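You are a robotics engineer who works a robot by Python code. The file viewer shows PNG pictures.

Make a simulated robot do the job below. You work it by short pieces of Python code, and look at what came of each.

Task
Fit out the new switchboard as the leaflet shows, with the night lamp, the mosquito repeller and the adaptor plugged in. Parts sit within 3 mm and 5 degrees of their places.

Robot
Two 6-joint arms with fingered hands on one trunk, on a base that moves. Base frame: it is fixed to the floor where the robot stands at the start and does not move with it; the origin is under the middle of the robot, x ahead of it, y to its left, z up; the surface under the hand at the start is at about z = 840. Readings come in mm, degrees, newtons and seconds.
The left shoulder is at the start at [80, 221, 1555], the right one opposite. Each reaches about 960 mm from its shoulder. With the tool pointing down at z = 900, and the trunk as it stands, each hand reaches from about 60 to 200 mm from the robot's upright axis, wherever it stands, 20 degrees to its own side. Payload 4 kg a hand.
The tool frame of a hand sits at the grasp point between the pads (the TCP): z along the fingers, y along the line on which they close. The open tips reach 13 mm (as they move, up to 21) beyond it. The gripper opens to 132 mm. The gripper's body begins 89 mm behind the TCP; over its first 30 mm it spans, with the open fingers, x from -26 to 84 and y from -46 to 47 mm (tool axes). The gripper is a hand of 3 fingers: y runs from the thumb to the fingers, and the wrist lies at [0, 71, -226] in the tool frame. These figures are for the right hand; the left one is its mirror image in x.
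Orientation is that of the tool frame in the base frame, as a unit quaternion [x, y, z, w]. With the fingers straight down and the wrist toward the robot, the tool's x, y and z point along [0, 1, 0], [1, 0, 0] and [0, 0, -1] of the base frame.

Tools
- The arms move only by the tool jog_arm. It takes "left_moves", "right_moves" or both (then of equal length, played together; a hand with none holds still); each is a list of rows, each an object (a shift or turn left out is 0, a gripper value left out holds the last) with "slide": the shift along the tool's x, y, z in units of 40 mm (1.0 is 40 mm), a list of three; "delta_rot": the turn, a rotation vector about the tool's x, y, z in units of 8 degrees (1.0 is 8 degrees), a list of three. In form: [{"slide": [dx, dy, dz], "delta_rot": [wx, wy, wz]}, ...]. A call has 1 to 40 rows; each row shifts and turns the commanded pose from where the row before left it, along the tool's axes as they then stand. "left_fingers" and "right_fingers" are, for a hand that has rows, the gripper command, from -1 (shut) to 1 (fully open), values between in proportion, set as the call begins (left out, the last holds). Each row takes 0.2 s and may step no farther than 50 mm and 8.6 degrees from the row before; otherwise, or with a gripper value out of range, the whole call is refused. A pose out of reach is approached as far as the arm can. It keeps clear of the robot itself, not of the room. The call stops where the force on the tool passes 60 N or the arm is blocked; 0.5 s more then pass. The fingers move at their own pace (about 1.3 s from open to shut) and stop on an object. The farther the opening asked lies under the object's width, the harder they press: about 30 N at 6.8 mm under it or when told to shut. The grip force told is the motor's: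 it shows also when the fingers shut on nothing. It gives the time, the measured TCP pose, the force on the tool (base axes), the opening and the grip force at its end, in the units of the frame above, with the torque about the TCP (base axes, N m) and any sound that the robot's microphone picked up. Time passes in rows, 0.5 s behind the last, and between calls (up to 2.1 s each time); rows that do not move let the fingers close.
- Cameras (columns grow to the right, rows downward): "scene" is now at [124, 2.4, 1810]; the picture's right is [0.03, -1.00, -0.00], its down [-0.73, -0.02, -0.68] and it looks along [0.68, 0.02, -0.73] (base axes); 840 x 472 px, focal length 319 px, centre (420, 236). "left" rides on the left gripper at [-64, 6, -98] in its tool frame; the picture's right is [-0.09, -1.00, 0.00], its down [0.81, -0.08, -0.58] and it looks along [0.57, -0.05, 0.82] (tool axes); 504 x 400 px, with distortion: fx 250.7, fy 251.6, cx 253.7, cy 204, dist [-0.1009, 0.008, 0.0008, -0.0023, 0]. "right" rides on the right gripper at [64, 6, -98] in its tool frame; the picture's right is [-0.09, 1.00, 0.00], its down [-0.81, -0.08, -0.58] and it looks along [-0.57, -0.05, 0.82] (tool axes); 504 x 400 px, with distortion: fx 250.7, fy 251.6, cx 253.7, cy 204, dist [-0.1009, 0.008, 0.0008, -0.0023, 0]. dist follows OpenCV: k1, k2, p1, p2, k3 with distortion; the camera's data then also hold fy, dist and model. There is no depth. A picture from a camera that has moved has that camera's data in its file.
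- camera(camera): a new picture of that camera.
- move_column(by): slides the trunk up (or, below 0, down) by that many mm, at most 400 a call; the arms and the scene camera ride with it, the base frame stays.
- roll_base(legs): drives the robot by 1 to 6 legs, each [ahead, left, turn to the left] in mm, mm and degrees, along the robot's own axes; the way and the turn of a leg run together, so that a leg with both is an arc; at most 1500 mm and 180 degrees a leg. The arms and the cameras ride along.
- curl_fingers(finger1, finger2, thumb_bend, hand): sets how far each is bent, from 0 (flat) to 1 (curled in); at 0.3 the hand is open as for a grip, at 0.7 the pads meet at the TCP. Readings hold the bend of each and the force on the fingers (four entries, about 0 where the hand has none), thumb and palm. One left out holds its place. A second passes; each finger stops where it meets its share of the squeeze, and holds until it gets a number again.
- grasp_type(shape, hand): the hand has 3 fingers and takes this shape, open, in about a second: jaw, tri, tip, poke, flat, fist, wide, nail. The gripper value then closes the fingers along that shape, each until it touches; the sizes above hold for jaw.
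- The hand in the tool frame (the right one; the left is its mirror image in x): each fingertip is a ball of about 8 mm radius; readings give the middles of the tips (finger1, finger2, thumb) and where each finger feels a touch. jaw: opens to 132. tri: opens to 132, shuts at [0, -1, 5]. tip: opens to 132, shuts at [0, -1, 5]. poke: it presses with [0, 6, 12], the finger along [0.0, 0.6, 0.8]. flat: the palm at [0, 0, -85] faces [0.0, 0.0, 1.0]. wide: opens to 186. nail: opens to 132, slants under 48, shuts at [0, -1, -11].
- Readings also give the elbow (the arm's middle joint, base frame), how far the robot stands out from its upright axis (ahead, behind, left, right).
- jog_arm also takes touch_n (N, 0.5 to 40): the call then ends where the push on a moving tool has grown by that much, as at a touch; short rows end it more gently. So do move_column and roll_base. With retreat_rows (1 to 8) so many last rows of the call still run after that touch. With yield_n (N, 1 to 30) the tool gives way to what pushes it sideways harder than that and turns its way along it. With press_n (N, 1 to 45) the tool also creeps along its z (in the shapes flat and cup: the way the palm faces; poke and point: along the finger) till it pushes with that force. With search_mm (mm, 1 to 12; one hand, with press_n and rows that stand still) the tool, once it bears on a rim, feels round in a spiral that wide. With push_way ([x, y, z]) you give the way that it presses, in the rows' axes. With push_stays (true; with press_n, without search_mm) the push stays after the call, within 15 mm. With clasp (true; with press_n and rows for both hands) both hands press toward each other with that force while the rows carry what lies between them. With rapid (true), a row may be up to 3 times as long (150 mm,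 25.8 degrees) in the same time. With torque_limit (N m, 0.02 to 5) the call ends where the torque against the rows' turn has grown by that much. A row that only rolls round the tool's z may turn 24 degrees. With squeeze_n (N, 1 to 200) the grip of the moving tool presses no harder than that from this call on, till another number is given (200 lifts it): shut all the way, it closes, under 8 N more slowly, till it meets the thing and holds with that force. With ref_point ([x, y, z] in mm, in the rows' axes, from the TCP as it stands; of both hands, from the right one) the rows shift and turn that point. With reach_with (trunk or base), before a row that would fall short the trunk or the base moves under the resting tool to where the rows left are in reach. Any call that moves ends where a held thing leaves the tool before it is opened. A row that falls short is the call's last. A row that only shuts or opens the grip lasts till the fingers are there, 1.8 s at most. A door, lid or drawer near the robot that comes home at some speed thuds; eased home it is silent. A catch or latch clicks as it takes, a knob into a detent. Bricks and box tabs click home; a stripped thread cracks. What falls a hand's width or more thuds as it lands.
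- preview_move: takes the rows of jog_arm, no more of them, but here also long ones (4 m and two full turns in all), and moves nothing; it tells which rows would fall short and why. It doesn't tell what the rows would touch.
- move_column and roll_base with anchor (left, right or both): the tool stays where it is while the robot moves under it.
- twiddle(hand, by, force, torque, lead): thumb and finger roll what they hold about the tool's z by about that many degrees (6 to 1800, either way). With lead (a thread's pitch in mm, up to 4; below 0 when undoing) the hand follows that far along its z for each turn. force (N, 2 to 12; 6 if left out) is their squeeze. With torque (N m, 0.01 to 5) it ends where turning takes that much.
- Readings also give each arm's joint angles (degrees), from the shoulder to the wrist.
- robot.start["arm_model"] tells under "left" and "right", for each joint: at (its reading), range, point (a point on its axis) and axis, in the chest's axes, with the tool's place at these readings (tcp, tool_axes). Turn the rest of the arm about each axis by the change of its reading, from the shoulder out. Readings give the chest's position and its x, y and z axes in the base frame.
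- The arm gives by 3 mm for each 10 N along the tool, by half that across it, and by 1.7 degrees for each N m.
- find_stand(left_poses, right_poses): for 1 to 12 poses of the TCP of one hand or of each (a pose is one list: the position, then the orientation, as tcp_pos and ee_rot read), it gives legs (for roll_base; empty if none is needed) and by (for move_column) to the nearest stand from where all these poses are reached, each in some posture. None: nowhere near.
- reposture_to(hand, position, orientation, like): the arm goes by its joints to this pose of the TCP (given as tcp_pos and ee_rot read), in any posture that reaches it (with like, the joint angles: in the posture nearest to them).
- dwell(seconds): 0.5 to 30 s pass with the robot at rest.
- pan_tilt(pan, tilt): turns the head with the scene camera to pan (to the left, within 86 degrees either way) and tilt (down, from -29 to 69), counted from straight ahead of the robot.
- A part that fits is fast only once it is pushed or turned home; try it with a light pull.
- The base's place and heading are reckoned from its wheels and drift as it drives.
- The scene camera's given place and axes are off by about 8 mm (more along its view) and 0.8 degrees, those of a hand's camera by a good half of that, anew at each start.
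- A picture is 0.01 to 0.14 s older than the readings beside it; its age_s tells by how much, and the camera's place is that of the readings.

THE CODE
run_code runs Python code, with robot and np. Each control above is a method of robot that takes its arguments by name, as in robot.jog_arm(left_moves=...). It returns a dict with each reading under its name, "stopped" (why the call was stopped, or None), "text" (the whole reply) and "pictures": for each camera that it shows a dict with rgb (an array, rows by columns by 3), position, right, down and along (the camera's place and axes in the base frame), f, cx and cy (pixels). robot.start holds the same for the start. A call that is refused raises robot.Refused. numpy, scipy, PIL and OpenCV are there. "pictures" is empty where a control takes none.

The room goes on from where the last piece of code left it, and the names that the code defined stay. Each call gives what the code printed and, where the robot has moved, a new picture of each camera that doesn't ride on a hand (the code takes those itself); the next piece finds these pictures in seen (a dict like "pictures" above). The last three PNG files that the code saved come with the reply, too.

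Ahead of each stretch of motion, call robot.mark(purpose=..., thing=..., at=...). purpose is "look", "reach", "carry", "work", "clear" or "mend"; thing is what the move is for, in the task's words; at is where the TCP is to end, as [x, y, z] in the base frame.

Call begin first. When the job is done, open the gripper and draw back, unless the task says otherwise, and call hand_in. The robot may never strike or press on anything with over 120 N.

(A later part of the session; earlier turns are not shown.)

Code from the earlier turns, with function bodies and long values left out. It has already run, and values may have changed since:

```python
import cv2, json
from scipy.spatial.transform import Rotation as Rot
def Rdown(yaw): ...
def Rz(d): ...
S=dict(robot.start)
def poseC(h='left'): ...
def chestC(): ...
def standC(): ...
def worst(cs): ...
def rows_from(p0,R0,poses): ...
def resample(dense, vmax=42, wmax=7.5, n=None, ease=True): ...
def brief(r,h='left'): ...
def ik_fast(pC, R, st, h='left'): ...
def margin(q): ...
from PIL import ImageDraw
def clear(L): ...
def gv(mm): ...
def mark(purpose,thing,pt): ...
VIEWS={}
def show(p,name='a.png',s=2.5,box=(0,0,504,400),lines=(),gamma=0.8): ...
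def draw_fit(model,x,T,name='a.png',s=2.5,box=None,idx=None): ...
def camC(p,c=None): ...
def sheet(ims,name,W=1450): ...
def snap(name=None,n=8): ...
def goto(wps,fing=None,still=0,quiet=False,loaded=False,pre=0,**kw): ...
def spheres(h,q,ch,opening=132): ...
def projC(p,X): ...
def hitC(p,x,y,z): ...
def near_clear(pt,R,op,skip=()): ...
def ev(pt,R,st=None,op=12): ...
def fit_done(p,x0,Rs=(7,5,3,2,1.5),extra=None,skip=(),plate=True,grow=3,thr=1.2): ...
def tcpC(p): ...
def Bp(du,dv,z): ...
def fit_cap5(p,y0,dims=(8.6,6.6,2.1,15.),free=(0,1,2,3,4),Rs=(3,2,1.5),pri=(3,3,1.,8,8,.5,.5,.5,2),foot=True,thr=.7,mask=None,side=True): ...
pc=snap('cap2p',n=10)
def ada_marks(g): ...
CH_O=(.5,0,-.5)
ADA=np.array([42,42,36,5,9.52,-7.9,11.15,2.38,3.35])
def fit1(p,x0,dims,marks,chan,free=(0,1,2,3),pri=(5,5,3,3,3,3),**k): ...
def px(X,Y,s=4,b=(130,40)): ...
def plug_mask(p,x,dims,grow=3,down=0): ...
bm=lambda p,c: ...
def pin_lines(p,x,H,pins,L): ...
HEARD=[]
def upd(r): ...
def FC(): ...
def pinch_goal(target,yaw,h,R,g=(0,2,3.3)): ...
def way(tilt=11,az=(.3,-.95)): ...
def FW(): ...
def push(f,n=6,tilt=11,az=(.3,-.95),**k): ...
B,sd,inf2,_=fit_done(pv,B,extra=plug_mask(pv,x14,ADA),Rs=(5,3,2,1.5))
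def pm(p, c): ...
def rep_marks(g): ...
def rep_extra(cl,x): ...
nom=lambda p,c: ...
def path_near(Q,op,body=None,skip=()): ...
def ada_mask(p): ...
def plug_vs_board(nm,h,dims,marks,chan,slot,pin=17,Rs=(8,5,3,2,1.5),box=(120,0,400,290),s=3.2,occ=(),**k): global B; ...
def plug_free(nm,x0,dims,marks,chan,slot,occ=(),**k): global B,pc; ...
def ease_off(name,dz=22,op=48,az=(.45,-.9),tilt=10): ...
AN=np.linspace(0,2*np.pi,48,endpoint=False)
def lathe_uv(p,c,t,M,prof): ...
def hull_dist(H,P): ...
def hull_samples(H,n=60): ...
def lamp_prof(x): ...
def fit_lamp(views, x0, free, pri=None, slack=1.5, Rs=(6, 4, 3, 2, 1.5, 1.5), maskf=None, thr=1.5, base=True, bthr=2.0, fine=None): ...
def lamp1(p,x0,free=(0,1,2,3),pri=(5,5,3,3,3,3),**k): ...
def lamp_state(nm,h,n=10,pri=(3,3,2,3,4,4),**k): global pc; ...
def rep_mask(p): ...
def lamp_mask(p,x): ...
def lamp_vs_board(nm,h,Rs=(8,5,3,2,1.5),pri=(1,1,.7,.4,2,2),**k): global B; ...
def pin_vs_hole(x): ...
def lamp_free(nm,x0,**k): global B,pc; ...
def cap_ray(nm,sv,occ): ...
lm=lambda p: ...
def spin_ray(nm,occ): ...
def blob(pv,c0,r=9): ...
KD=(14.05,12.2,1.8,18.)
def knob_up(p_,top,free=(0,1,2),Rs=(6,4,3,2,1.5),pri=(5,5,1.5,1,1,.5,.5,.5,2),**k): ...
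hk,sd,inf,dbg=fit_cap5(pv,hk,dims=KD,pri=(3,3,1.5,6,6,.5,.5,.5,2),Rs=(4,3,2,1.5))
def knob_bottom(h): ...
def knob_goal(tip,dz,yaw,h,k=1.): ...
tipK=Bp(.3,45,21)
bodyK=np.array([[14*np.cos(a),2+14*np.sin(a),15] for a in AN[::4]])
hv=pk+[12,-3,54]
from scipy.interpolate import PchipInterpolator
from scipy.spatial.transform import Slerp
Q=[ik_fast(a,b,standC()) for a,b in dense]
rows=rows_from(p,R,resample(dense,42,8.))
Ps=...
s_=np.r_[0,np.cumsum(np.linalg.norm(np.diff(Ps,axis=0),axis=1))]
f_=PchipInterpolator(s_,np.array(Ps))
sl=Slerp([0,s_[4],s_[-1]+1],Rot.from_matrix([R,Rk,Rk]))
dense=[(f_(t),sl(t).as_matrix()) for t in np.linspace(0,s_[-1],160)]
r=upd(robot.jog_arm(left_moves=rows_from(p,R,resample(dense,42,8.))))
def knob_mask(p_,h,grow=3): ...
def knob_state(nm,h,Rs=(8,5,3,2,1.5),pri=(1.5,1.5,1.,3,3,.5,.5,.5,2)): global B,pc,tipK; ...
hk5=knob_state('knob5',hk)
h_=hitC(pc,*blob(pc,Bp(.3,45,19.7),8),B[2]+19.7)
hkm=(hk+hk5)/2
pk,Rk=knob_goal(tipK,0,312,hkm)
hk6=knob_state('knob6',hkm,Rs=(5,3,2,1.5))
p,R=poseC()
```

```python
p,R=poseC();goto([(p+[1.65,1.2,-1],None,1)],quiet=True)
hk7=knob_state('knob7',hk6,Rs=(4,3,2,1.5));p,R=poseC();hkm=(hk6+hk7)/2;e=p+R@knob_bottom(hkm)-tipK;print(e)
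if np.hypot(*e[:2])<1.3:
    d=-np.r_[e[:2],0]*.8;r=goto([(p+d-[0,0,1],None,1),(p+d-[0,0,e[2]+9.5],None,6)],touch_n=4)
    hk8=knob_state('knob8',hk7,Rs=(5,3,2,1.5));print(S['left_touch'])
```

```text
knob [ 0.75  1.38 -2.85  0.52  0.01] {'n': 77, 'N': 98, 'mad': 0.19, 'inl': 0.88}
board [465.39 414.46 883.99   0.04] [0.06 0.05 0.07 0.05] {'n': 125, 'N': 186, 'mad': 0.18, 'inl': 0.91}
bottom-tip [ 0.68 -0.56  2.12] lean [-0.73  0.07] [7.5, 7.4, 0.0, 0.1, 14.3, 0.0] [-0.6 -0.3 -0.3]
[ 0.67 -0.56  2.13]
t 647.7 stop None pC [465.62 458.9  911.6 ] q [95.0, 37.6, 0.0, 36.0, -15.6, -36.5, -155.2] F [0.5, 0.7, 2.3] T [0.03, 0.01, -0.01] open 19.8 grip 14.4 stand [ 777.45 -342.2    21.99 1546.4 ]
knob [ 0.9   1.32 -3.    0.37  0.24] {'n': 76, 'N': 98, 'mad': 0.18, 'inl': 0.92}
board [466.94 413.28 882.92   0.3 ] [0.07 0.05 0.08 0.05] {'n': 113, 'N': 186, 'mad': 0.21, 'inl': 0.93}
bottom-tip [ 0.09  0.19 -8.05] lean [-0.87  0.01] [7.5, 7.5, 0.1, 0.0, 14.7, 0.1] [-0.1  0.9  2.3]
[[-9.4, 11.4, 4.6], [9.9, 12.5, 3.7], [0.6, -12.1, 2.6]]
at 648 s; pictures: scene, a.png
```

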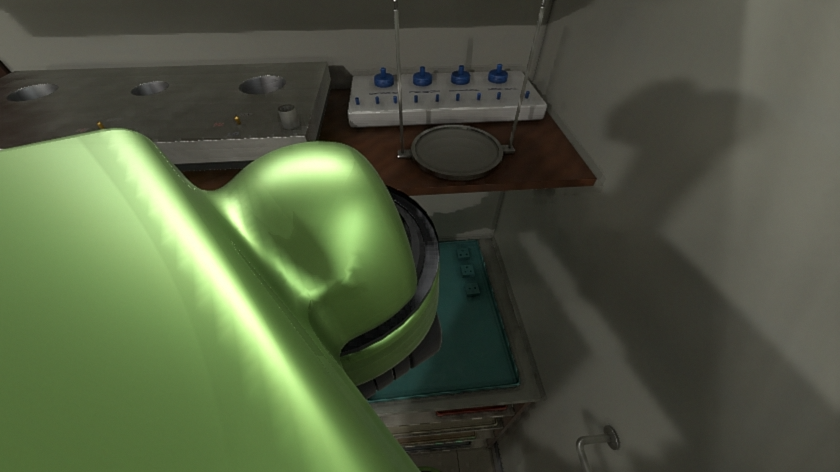

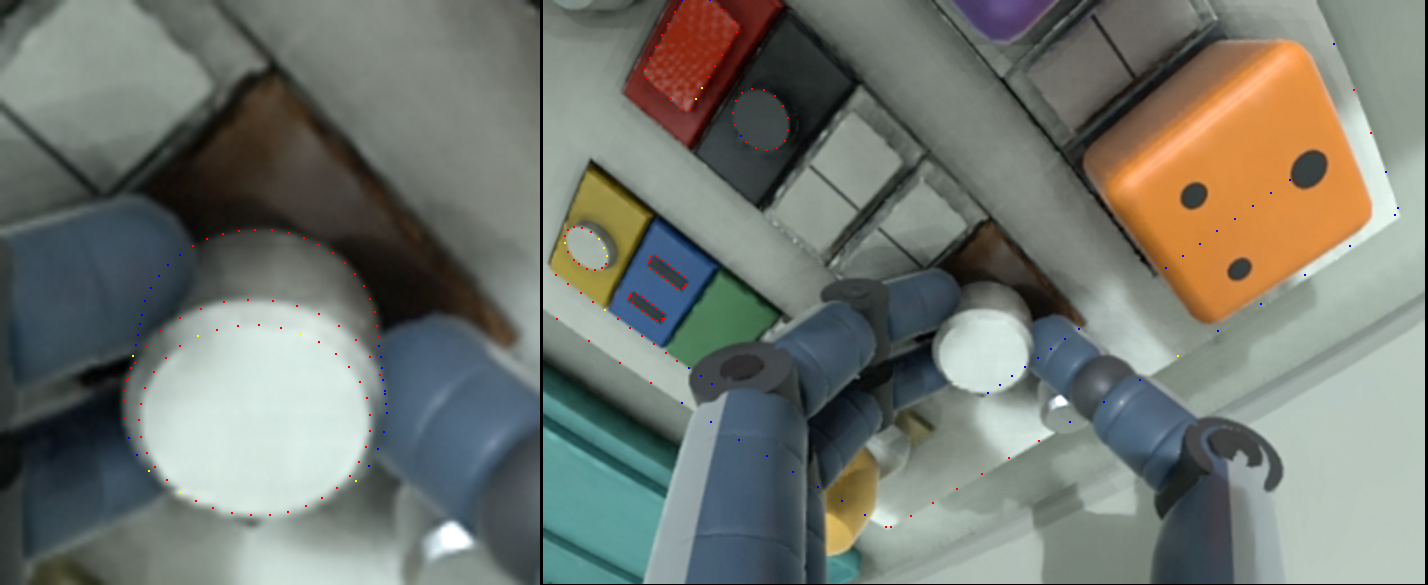

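```python
p,R=poseC();topK=p+R@hk8[:3];Rp=Rdown(312);tg=topK+[0,0,15.5]-Rp@[.7,4,0];print(ev(tg,Rp),ev(tg-[0,0,27],Rp),tg-p)
mark('work','regulator knob',tg-[0,0,4])
goto([(p+[0,0,.8],None,1)],loaded=True,quiet=True)
p,R=poseC();goto([(p+[0,0,2],None,1),(p+[0,0,12],None,1),(tg+[0,0,3],Rp,1)],fing=gv(28),pre=1,squeeze_n=200)
def knob_free(nm,z0,box=(195,100,315,230)):
    global B,pc
    pc=snap(nm,n=12);top,y,inf,dbg=knob_up(pc,Bp(.3,45,z0),Rs=(5,3,2,1.5));B,sd,inf2,dbg2=fit_done(pc,B,extra=knob_mask(pc,y)|lm(pc)|ada_mask(pc)|rep_mask(pc),Rs=(5,3,2,1.5))
    d=camC(pc)-top;rel_=top-Bp(.3,45,0);t=-(rel_[:2]@d[:2])/(d[:2]@d[:2]);print('board',B,inf2,'\ntop',rel_,inf,'if centred on the spindle',(rel_+d*t).round(2),'in tool',y[:3])
    sheet(draw_fit(*dbg,None,s=4.5,box=box)+[show(pc,None,1.75,(0,0,504,334))],'a.png');return top
topK=knob_free('knob9',31)
```

```text
([94.3, 36.0, 0.0, 41.3, -15.9, -39.4, -155.4], 12.7, {'leaf': 41, 'back': 80, 'shelf': 84, 'right': 379}) ([94.2, 40.0, 0.0, 29.0, -19.4, -31.6, -151.1], 12.8, {'leaf': 41, 'back': 80, 'shelf': 60, 'right': 381}) [-1.69  2.15 18.53]
t 650.3 stop None pC [464.41 460.79 931.9 ] q [94.8, 35.0, 0.0, 44.0, -14.6, -40.8, -157.3] F [-0.3, -0.1, -0.3] T [0.02, 0.0, 0.04] open 27.7 grip 0.0 stand [ 777.45 -342.2    21.99 1546.3 ]
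board [465.25 414.75 883.64   0.11] {'n': 128, 'N': 186, 'mad': 0.22, 'inl': 0.92} 
top [ 0.4   0.54 30.83] {'n': 87, 'N': 98, 'mad': 0.24, 'inl': 0.85} if centred on the spindle [-0.08  0.09 31.95] in tool [ 0.61  3.57 17.11]
at 650 s; pictures: scene, a.png
```

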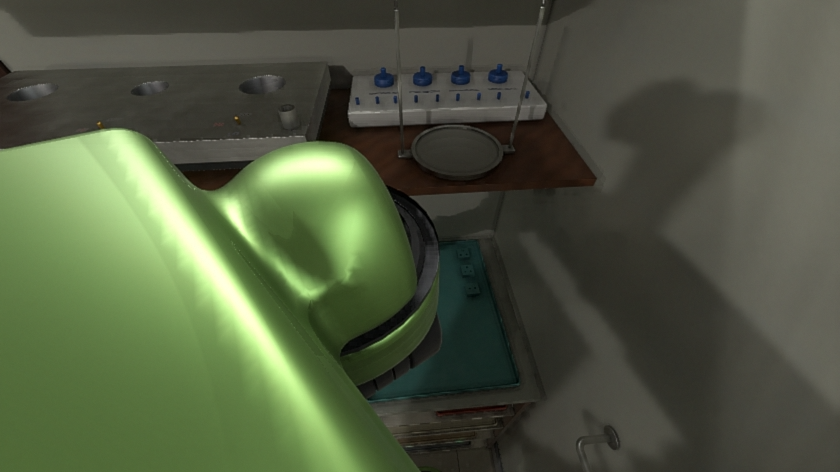

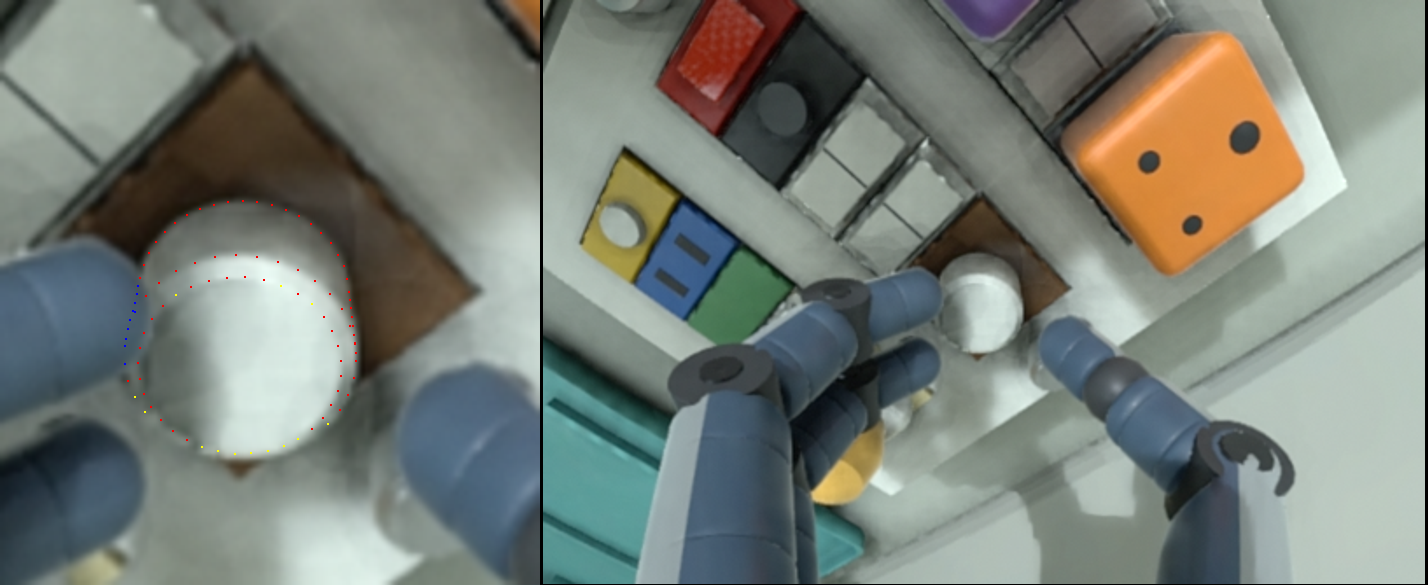

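```python
r=upd(robot.jog_arm(left_moves=[dict(slide=[0,0,-1.2/40])]+[dict(slide=[0,0,0])]*2,left_fingers=gv(2),squeeze_n=200));print(S['left_fingertips'],S['left_finger forces'],FW(),r['time_s'])
n0=len(HEARD);r=push(30,n=8,az=(.5,-.87),tilt=10);print(S['left_fingertips'],S['left_touch'])
if len(HEARD)==n0:
    r=push(43,n=7,az=(.5,-.87),tilt=10);print(S['left_fingertips'],S['left_touch'])
```

```text
[[-11.9, 12.2, 4.9], [12.0, 7.6, 5.3], [-0.4, -8.6, 4.8]] [0.0, 0.1, 0.0, 0.0, 0.0, 0.0] [ 0.5  0.7 -0.2] 651.4
  !! 653.1 heard: snap, pop
t 653.1 None pC [466.23 458.24 925.1 ] F [ 5.  -7.1 31.2] at [ 0.01 44.8  27.46] [0.0, 0.1, 0.0, 0.1, 0.0, 0.0]
[[-12.1, 2.2, 0.9], [12.2, -0.2, 2.2], [-0.1, 3.5, -0.5]] [[-9.3, 12.3, 4.9], [8.7, 11.8, 4.0], [-0.2, -11.9, 3.6]]
at 653 s; pictures: scene
```

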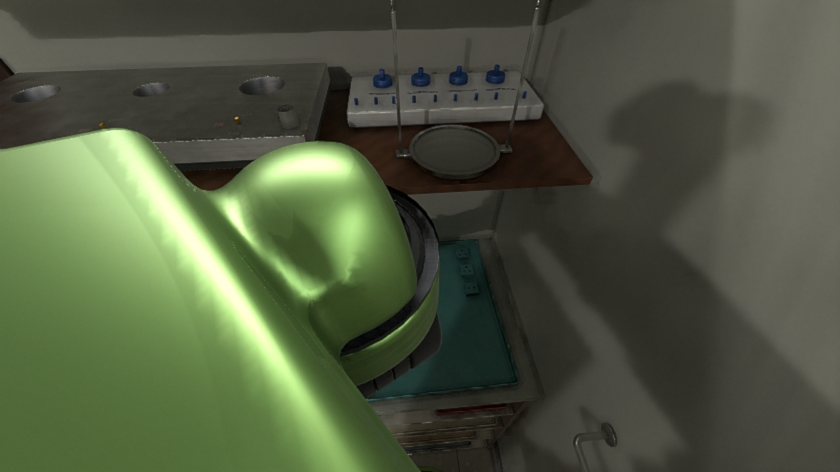

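```python
pc=snap('knob10',n=12);B,sd,inf2,dbg2=fit_done(pc,B,extra=lm(pc)|ada_mask(pc)|rep_mask(pc),Rs=(7,5,3,2,1.5));print(B,inf2)
for nm in ('knob9','knob10'):
    pv=VIEWS[nm];Bv,_,_,_=fit_done(pv,B,extra=lm(pv)|ada_mask(pv)|rep_mask(pv),Rs=(7,5,3,2,1.5))
    xa_,sd,inf,dbg=fit1(pv,np.r_[Bv[:3]+Rz(Bv[3])@[-70,45.3,46.5],90,0,0],ADA,ada_marks,CH_O,free=(0,1,2,3,4,5));print(nm,'adaptor',xa_[:3]-Bv[:3],xa_[3:],inf)
p,R=poseC();print({k:round(v,1) for k,v in near_clear(p,R,0,skip=('spin',)).items() if v<25},S['left_torque'],r['text'].split('\n')[-3:])
show(pc,'a.png',2.7);None
```

```text
[466.01 414.17 883.2    0.17] {'n': 125, 'N': 186, 'mad': 0.19, 'inl': 0.9}
knob9 adaptor [-69.77  45.44  47.39] [90.18 -0.37  0.08] {'n': 126, 'N': 126, 'mad': 0.14, 'inl': 0.99}
knob10 adaptor [-69.85  45.66  47.17] [90.44 -0.44  0.97] {'n': 126, 'N': 126, 'mad': 0.13, 'inl': 0.98}
{'adaB': 22.1, 'rockers': 15.0, 'capF': 18.9, 'shade': 14.5} [-0.07, 0.01, 0.0] ['chest axes: [[0.9339, -0.3576, 0.0], [0.3576, 0.9339, 0.004], [-0.0015, -0.0037, 1.0]]', 'head pan, tilt: [62.1, 47.0]', 'heard: snap, pop']
at 653 s; pictures: a.png
```

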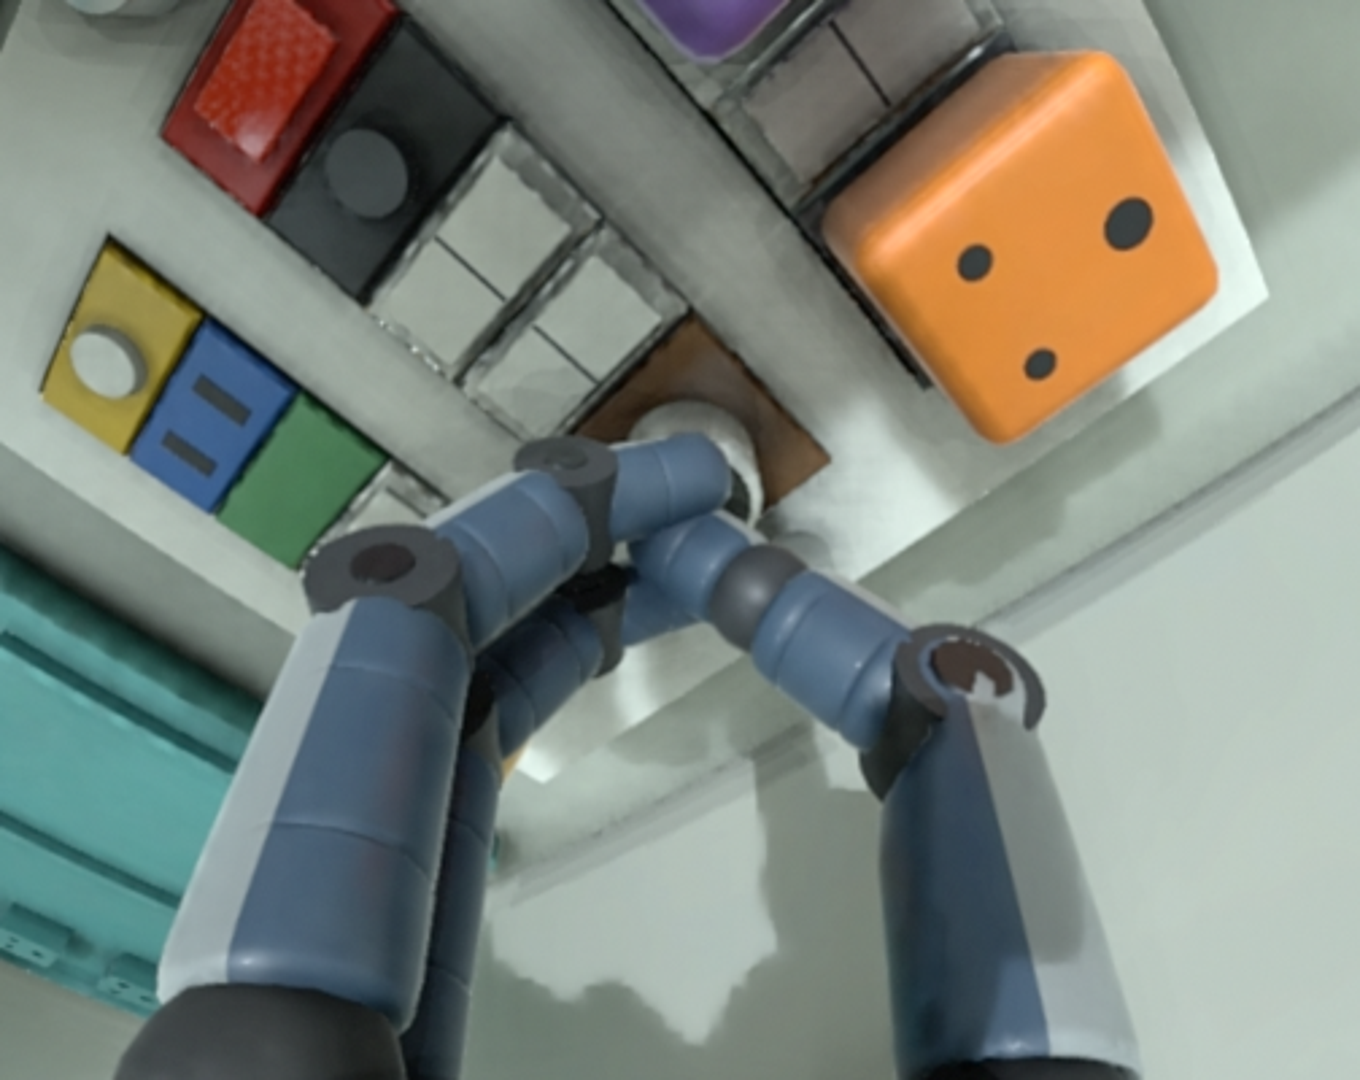

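```python
mark('mend','regulator knob',poseC()[0]+[0,0,8])
F0=FW();r=upd(robot.jog_arm(left_moves=[dict(slide=[0,2/40,0])]+[dict(slide=[0,0,0])]*2));print(F0,FW(),poseC()[0],S['left_fingertips'])
r=push(5,n=5,az=(.58,-.8),tilt=16);print(S['left_fingertips'])
p,R=poseC();goto([(p+[0,0,3],None,1),(p+[0,0,8],None,1)],loaded=True,quiet=True)
r=upd(robot.jog_arm(left_moves=[dict(slide=[0,0,0])],left_fingers=gv(31)))
topK=knob_free('knob11',29.5);print(HEARD)
```

```text
[ 5.  -7.1 31.2] [ 3.4 -4.6 30.2] [466.29 458.17 925.  ] [[-12.1, 2.2, 0.9], [11.4, -1.6, 1.6], [-0.1, 3.5, -0.5]]
t 655.2 None pC [465.63 459.18 924.9 ] F [ 2.3 -2.5  6.2] at [-0.82 48.48 27.7 ] [0.1, 0.0, 0.0, 0.0, 0.0, 0.0]
[[-12.5, 2.1, 1.9], [11.4, -1.6, 1.6], [-0.1, 3.5, -0.5]]
board [465.6  413.32 884.21   0.11] {'n': 129, 'N': 186, 'mad': 0.2, 'inl': 0.94} 
top [-0.2   0.65 30.06] {'n': 94, 'N': 98, 'mad': 0.17, 'inl': 0.93} if centred on the spindle [-0.43  0.43 30.62] in tool [ 0.81  0.81 19.55]
[(570.6, 'heard: snap'), (601.8, 'heard: snap'), (628.5, 'heard: snap'), (653.1, 'heard: snap, pop')]
at 657 s; pictures: scene, a.png
```

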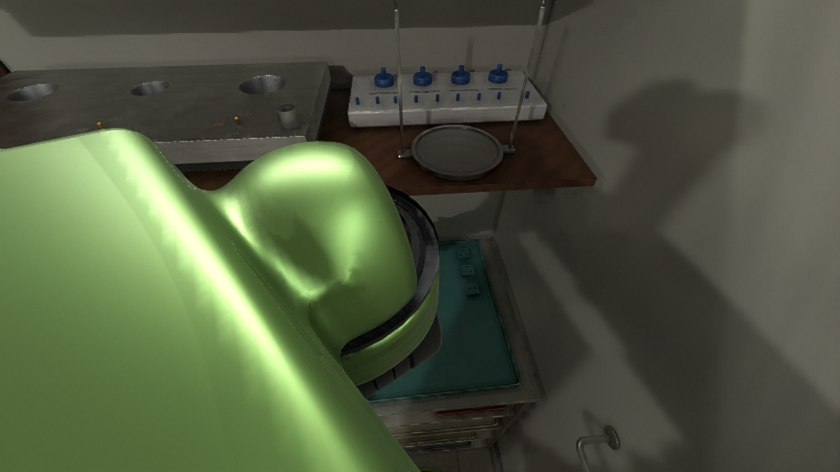

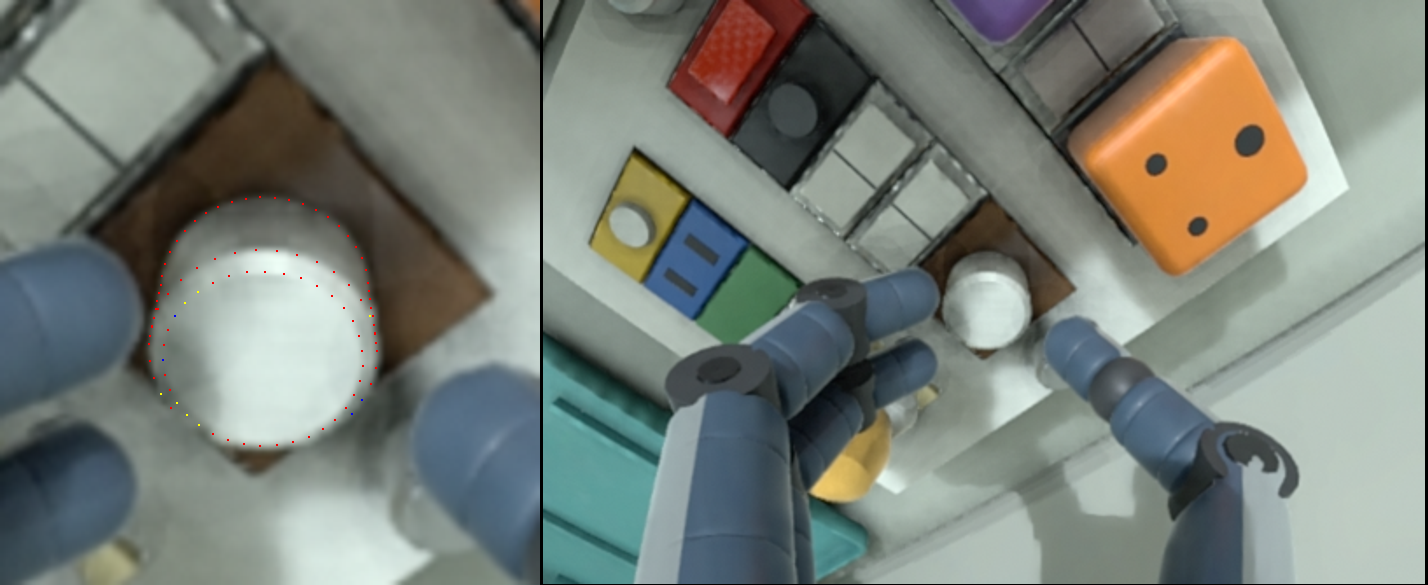

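```python
Rg=Rdown(317);gK=topK-Rg@[.6,1.6,-.9];print(ev(gK,Rg,op=28),{k:round(v,1) for k,v in near_clear(gK,Rg,28,skip=('spin',)).items() if v<20})
mark('mend','regulator knob',gK)
goto([(gK+[0,0,13],Rg,1),(gK,None,4)],fing=gv(28),touch_n=3)
topK=knob_free('knob12',30.3,box=(195,115,315,245));print(S['left_finger forces'],FW())
```

```text
([93.7, 38.1, 0.0, 34.6, -22.8, -36.9, -144.8], 13.3, {'leaf': 41, 'back': 82, 'shelf': 71, 'right': 380}) {'adaB': 9.1, 'lampB': 13.8, 'rockers': 1.7, 'capF': 13.2, 'shade': 8.5}
t 658.9 stop None pC [464.96 460.34 912.7 ] q [94.2, 37.3, 0.0, 36.7, -21.7, -38.0, -146.3] F [0.3, -0.8, 0.4] T [0.01, -0.01, -0.03] open 28.2 grip 0.1 stand [ 777.45 -342.2    21.99 1546.2 ]
board [466.72 414.45 883.7    0.25] {'n': 105, 'N': 186, 'mad': 0.18, 'inl': 0.94} 
top [-0.29  0.77 30.3 ] {'n': 92, 'N': 98, 'mad': 0.21, 'inl': 0.95} if centred on the spindle [-0.55  0.47 30.86] in tool [ 0.35  1.65 -0.58]
[0.3, 0.0, 0.1, 0.0, 0.1, 0.0] [ 0.8 -0.4  0.4]
at 659 s; pictures: scene, a.png
```

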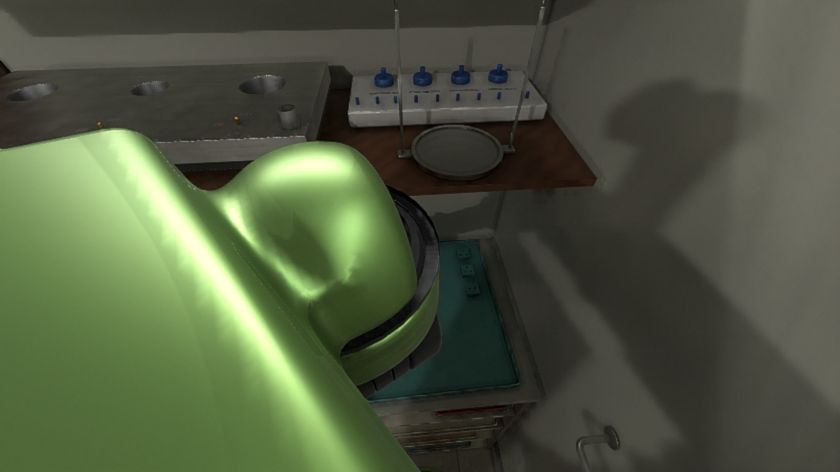

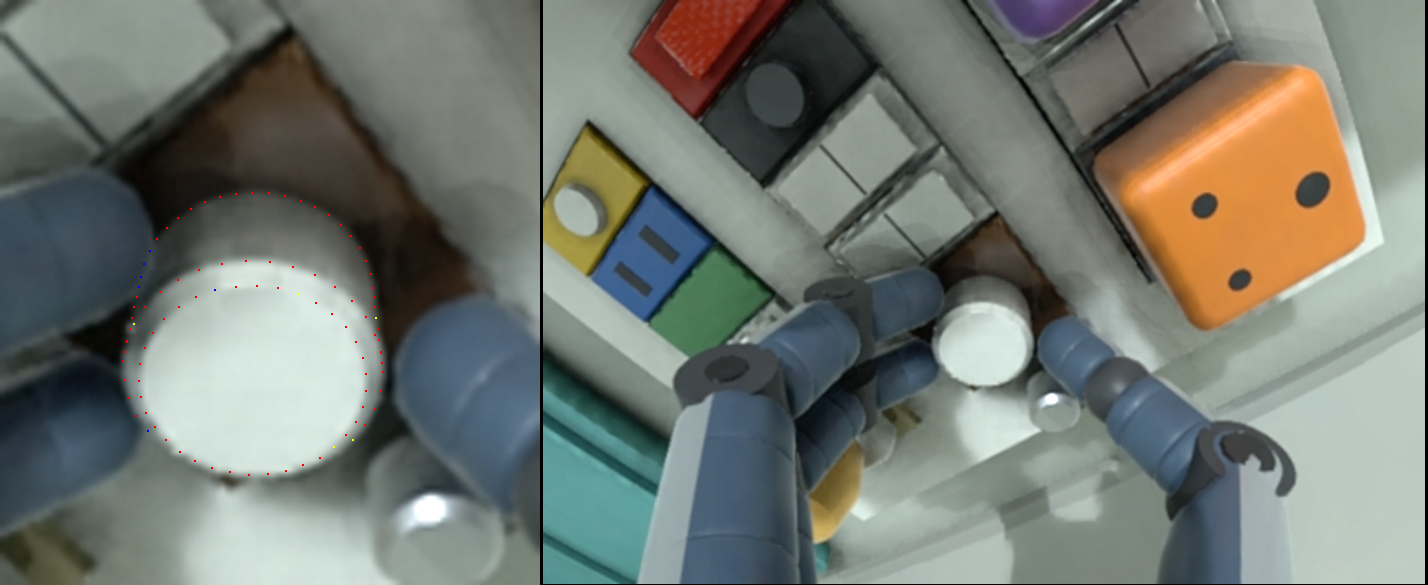

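```python
r=upd(robot.jog_arm(left_moves=[dict(slide=[0,0,0])]*4,left_fingers=-1,squeeze_n=10));print(FW(),S['left_finger forces'],S['left_opening'],S['left_touch'])
hk=knob_state('knob13',[.5,1.7,-1,0,0],Rs=(5,3,2,1.5),pri=(1.5,1.5,1.5,4,4,.5,.5,.5,2))
r=upd(robot.jog_arm(left_moves=[dict(slide=[0,0,-.8/40])]*3+[dict(slide=[0,0,0])]*3));print(FW(),FC(),S['left_finger forces'])
hk=knob_state('knob14',hk,Rs=(5,3,2,1.5))
```

```text
[ 0.7  0.8 -0.2] [3.2, 2.9, 0.1, 0.0, 6.0, 0.0] 22.4 [[-8.7, 14.1, 4.6], [7.9, 13.3, 5.0], [-0.2, -12.4, 3.5]]
knob [ 0.54  1.6  -0.79  0.24  0.17] {'n': 82, 'N': 98, 'mad': 0.17, 'inl': 0.91}
board [465.69 414.93 883.23   0.23] [0.06 0.05 0.08 0.05] {'n': 111, 'N': 186, 'mad': 0.18, 'inl': 0.92}
bottom-tip [ 0.22  0.91 -9.07] lean [-0.08 -0.39] [3.2, 2.9, 0.1, 0.0, 6.0, 0.0] [ 0.7  0.8 -0.2]
[ 0.3 -0.4  0.2] [ 0.5 -0.7 -0.5] [3.3, 3.1, 0.1, 0.0, 6.0, 0.0]
knob [ 0.47  1.58 -0.87 -0.15  0.38] {'n': 80, 'N': 98, 'mad': 0.17, 'inl': 0.94}
board [466.47 414.68 884.39   0.29] [0.06 0.05 0.08 0.05] {'n': 110, 'N': 186, 'mad': 0.17, 'inl': 0.92}
bottom-tip [-0.07  0.69 -6.69] lean [-0.48 -0.24] [3.3, 3.1, 0.1, 0.0, 6.0, 0.0] [ 0.3 -0.4  0.2]
at 662 s; pictures: scene, a.png
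```

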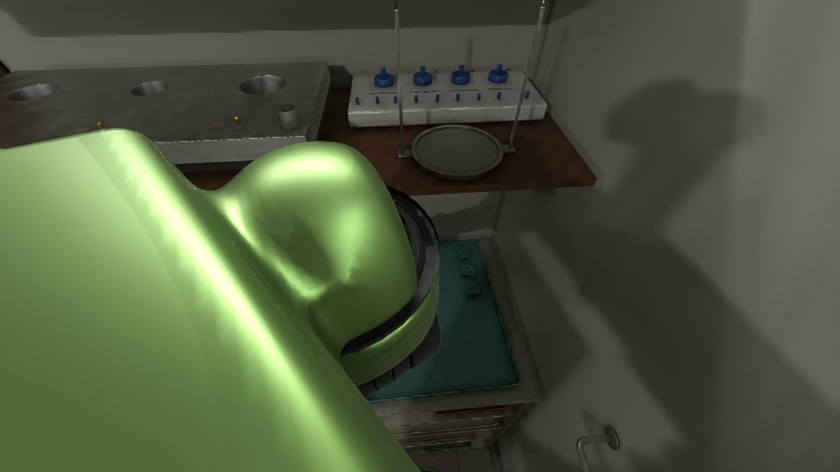

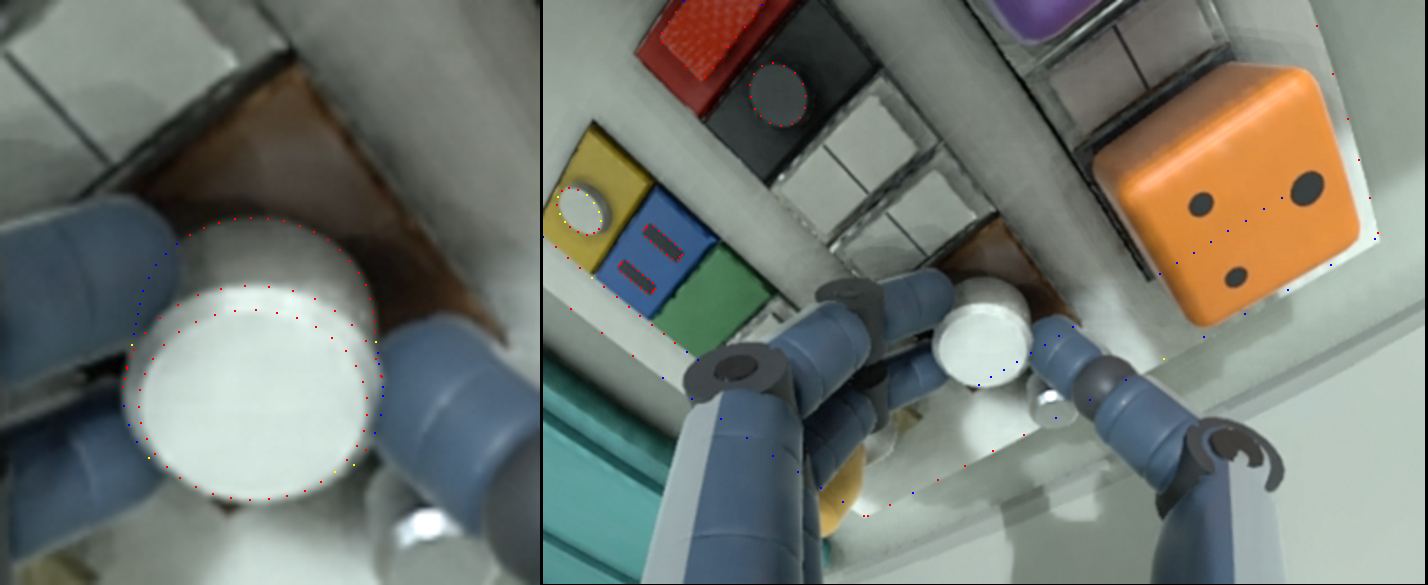

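```python
r=upd(robot.jog_arm(left_moves=[dict(slide=[0,0,-4.2/40])]*2+[dict(slide=[0,0,0])]*2,left_fingers=-1,squeeze_n=14));print(FW(),FC(),S['left_finger forces'])
hk=knob_state('knob15',hk,Rs=(5,3,2,1.5))
ims=[]
for nm in ('knob7','knob8','knob12','knob14','knob15'):
    pv=VIEWS[nm];Bv,_,_,_=fit_done(pv,B,extra=knob_mask(pv,hk)|lm(pv)|ada_mask(pv)|rep_mask(pv),Rs=(7,5,3,2,1.5))
    sq=np.array([[-21,22.8,11],[21,22.8,11],[21,67.2,11],[-21,67.2,11],[-21,22.8,11]])@Rz(Bv[3]).T+Bv[:3]
    im=show(pv,None,4.6,(215,105,318,190),lines=[(projC(pv,np.concatenate([np.linspace(a,b,10) for a,b in zip(sq[:-1],sq[1:])])),(0,255,0))],gamma=.6);ImageDraw.Draw(im).text((4,4),nm,fill=(255,0,0));ims.append(im)
sheet(ims,'b.png')
```

```text
[ 0.3 -0.4 -0.2] [ 0.5 -0.6 -0.4] [4.6, 4.4, 0.1, 0.0, 8.2, 0.1]
knob [ 0.45  1.41 -0.8  -0.63  0.71] {'n': 81, 'N': 98, 'mad': 0.22, 'inl': 0.89}
board [465.38 414.5  883.05   0.08] [0.06 0.05 0.08 0.05] {'n': 116, 'N': 186, 'mad': 0.17, 'inl': 0.93}
bottom-tip [-0.45  0.75  1.45] lean [-1.19 -0.13] [4.6, 4.4, 0.1, 0.0, 8.2, 0.1] [ 0.3 -0.4 -0.2]
at 663 s; pictures: scene, a.png, b.png
```

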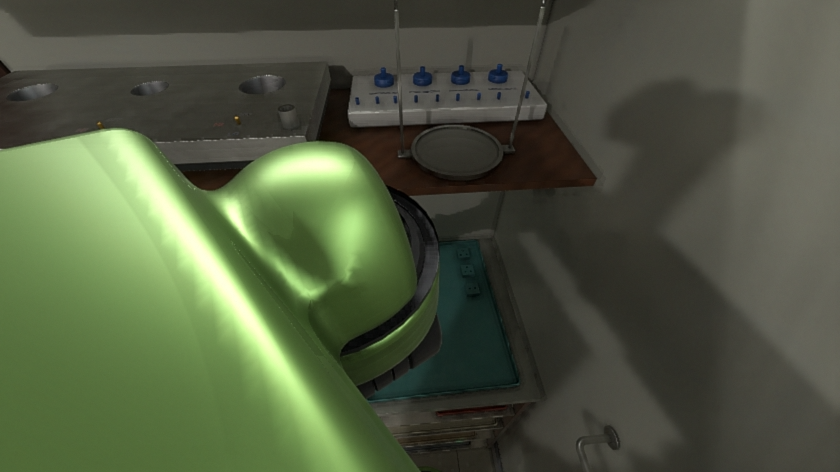

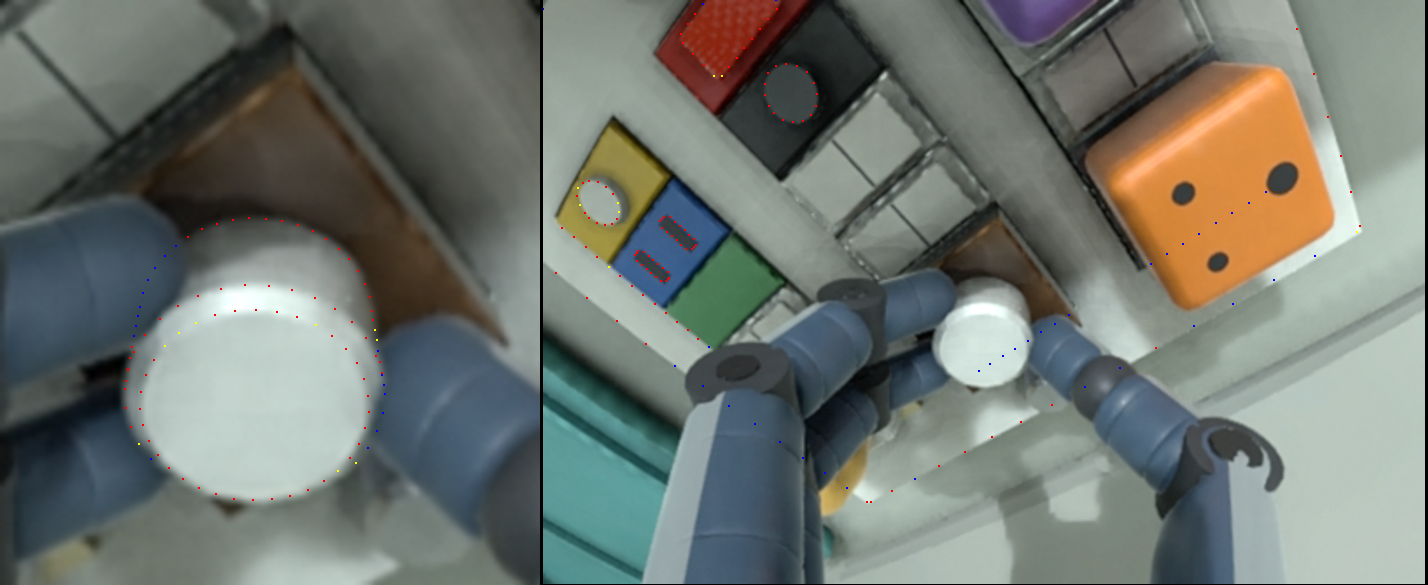

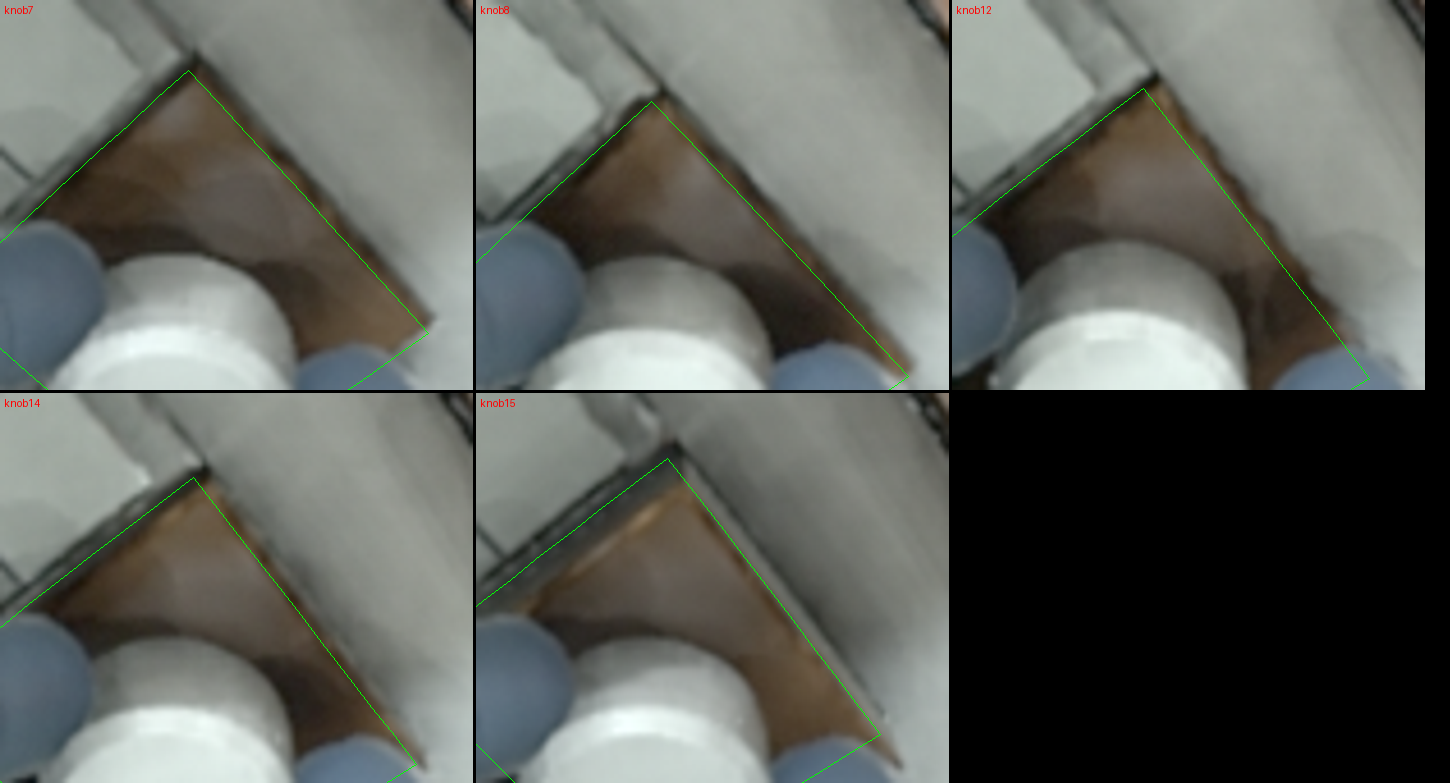

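```python
p,R=poseC();d=np.array([.3,-.5,0]);mark('mend','regulator with knob',p+d-[0,0,10.5])
r=goto([(p+d-[0,0,1.5],None,1),(p+d-[0,0,11],None,6)],touch_n=4);print(FW())
hk=knob_state('knob16',hk,Rs=(5,3,2,1.5))
```

```text
t 664.4 stop None pC [464.98 458.85 912.6 ] q [94.3, 37.1, 0.0, 37.1, -21.5, -38.1, -146.5] F [0.1, -0.4, 2.5] T [-0.02, -0.05, 0.0] open 21.2 grip 9.7 stand [ 777.45 -342.2    21.99 1546.3 ]
[ 0.3 -0.2  2.5]
knob [ 0.57  1.49 -1.35 -0.34  0.06] {'n': 78, 'N': 98, 'mad': 0.18, 'inl': 0.92}
board [464.72 414.03 883.52   0.13] [0.06 0.05 0.08 0.04] {'n': 112, 'N': 186, 'mad': 0.14, 'inl': 0.92}
bottom-tip [-0.1  -0.05 -7.83] lean [-0.51  0.08] [4.6, 4.7, 0.1, 0.1, 8.3, 0.1] [ 0.3 -0.2  2.5]
at 664 s; pictures: scene, a.png
```

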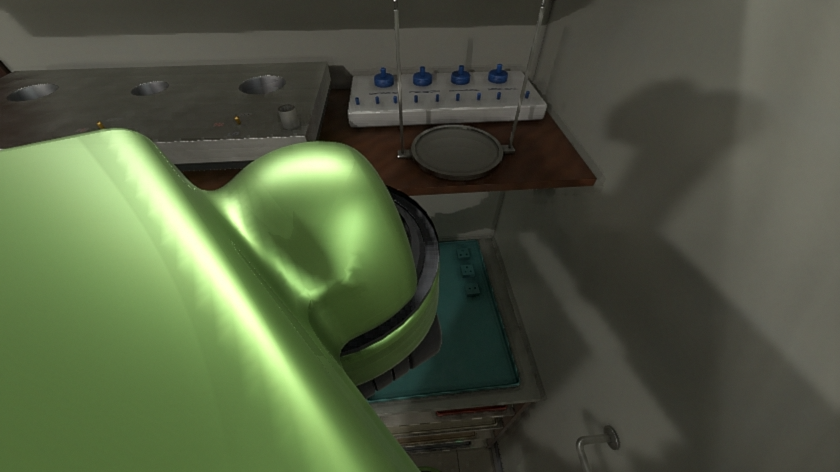

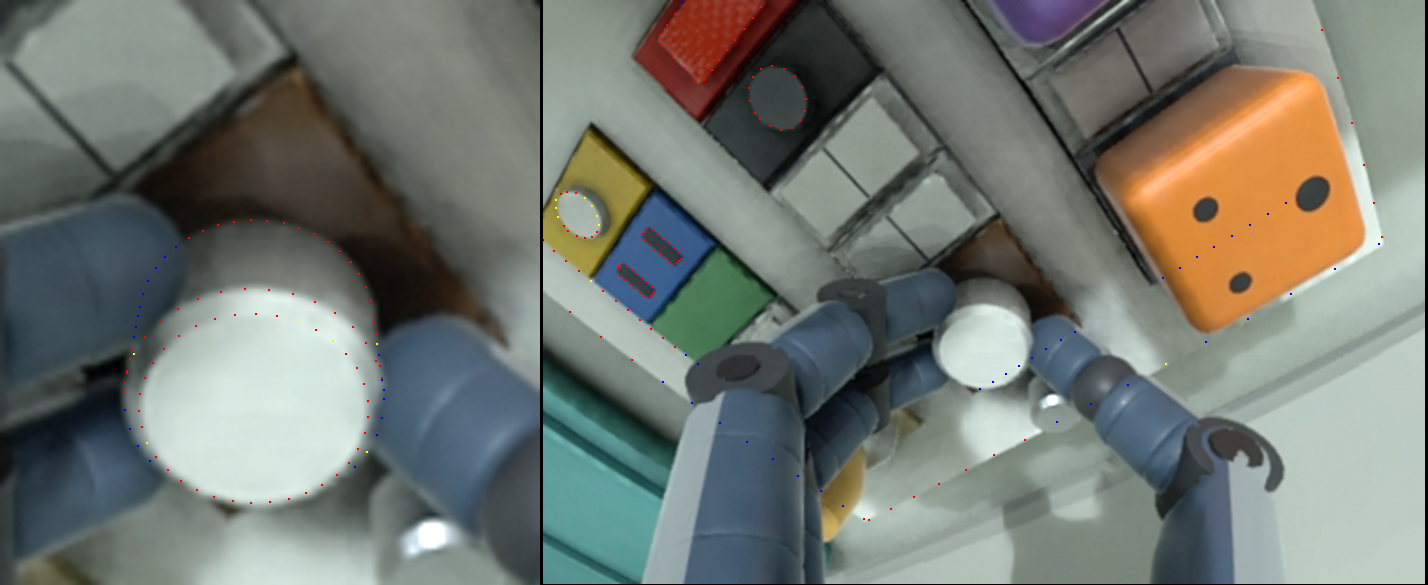

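```python
p,R=poseC();topK=p+R@hk[:3];Rp=Rdown(315);tg=topK+[0,0,15.5]-Rp@[.5,2.6,0];print(ev(tg,Rp),ev(tg+[5,-7,-29],Rp))
mark('mend','regulator with knob',tg-[0,0,4])
goto([(p+[0,0,.8],None,1)],loaded=True,quiet=True)
p,R=poseC();goto([(p+[0,0,2],None,1),(p+[0,0,12],None,1),(tg+[0,0,3.5],Rp,1)],fing=gv(27),pre=1,squeeze_n=200)
topK=knob_free('knob17',31.5)
r=upd(robot.jog_arm(left_moves=[dict(slide=[0,0,0])],left_fingers=-1,squeeze_n=200));print(S['left_fingertips'],S['left_finger forces'],FW(),r['time_s'])
```

```text
([94.0, 36.2, 0.0, 41.0, -18.8, -40.4, -150.7], 13.0, {'leaf': 42, 'back': 82, 'shelf': 83, 'right': 379}) ([93.9, 37.2, 0.0, 34.0, -21.6, -34.7, -147.1], 13.1, {'leaf': 32, 'back': 89, 'shelf': 76, 'right': 379})
t 666.9 stop None pC [462.41 462.07 935.1 ] q [94.5, 35.5, 0.0, 43.6, -18.5, -41.8, -151.6] F [-1.1, -0.1, 0.7] T [-0.02, -0.04, 0.01] open 27.8 grip 0.2 stand [ 777.45 -342.2    21.99 1545.4 ]
board [465.69 414.8  883.78   0.12] {'n': 127, 'N': 186, 'mad': 0.19, 'inl': 0.95} 
top [ 0.07  0.01 31.66] {'n': 76, 'N': 98, 'mad': 0.23, 'inl': 0.88} if centred on the spindle [ 0.03 -0.03 31.77] in tool [ 0.77  6.25 19.13]
[[-13.0, 2.4, 4.2], [11.7, 4.2, 4.2], [0.0, -3.1, 1.9]] [0.0, 0.0, 0.1, 0.0, 0.1, 0.0] [-0.6 -1.1  0.2] 668.7
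at 669 s; pictures: scene, a.png
```

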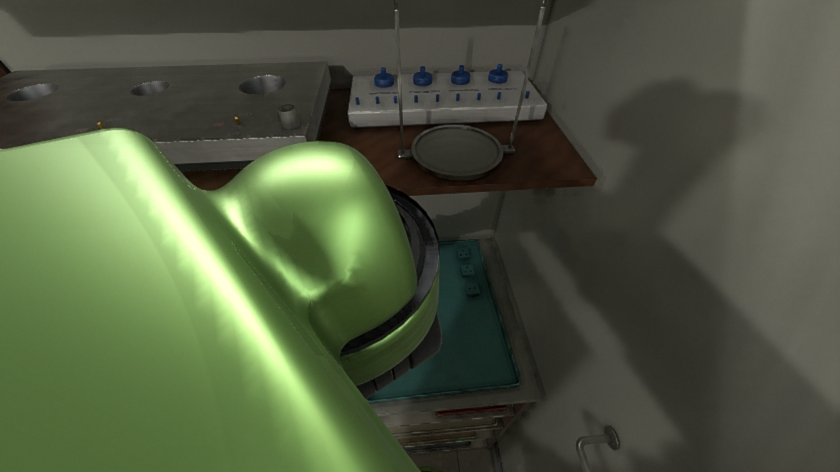

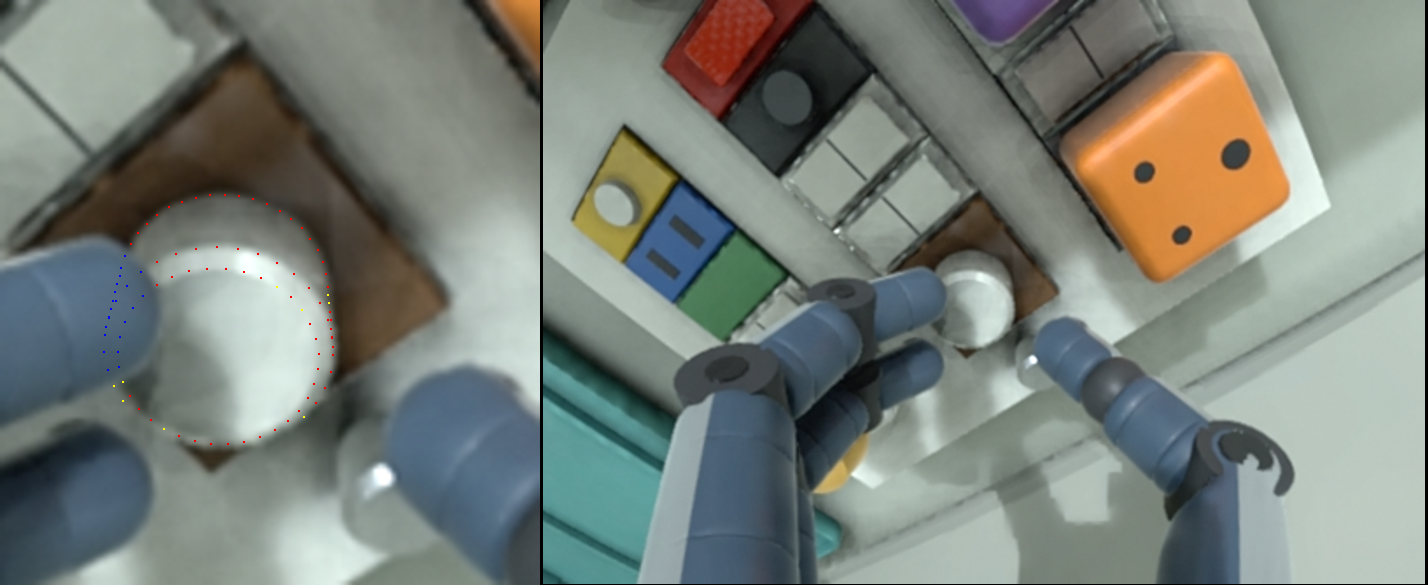

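```python
AZ=(.6,-.8)
r=upd(robot.jog_arm(left_moves=[dict(slide=[.3/40,3/40,1.5/40])]));print(S['left_fingertips'])
r=push(6,n=4,az=AZ,tilt=22);print(S['left_fingertips'])
r=push(22,n=5,az=AZ,tilt=22);print(S['left_fingertips'],S['left_torque'])
```

```text
[[-11.5, -0.4, 3.2], [11.6, 1.0, 2.2], [0.5, 1.7, 0.6]]
t 670.7 None pC [466.5  458.09 926.9 ] F [-0.1 -1.6  4.6] at None [0.0, 0.0, 0.0, 0.0, 0.0, 0.0]
[[-11.6, -1.1, 2.2], [11.8, 1.2, 1.3], [0.5, 1.7, 0.6]]
t 671.9 None pC [468.6  455.67 924.5 ] F [-0.1  0.6 22. ] at [ 1.43 42.18 26.72] [0.1, 0.0, 0.0, 0.0, 0.1, 0.1]
[[-12.0, -2.9, 1.1], [12.1, -0.4, 1.6], [0.1, 2.9, -1.8]] [0.05, 0.0, -0.02]
at 672 s; pictures: scene
```

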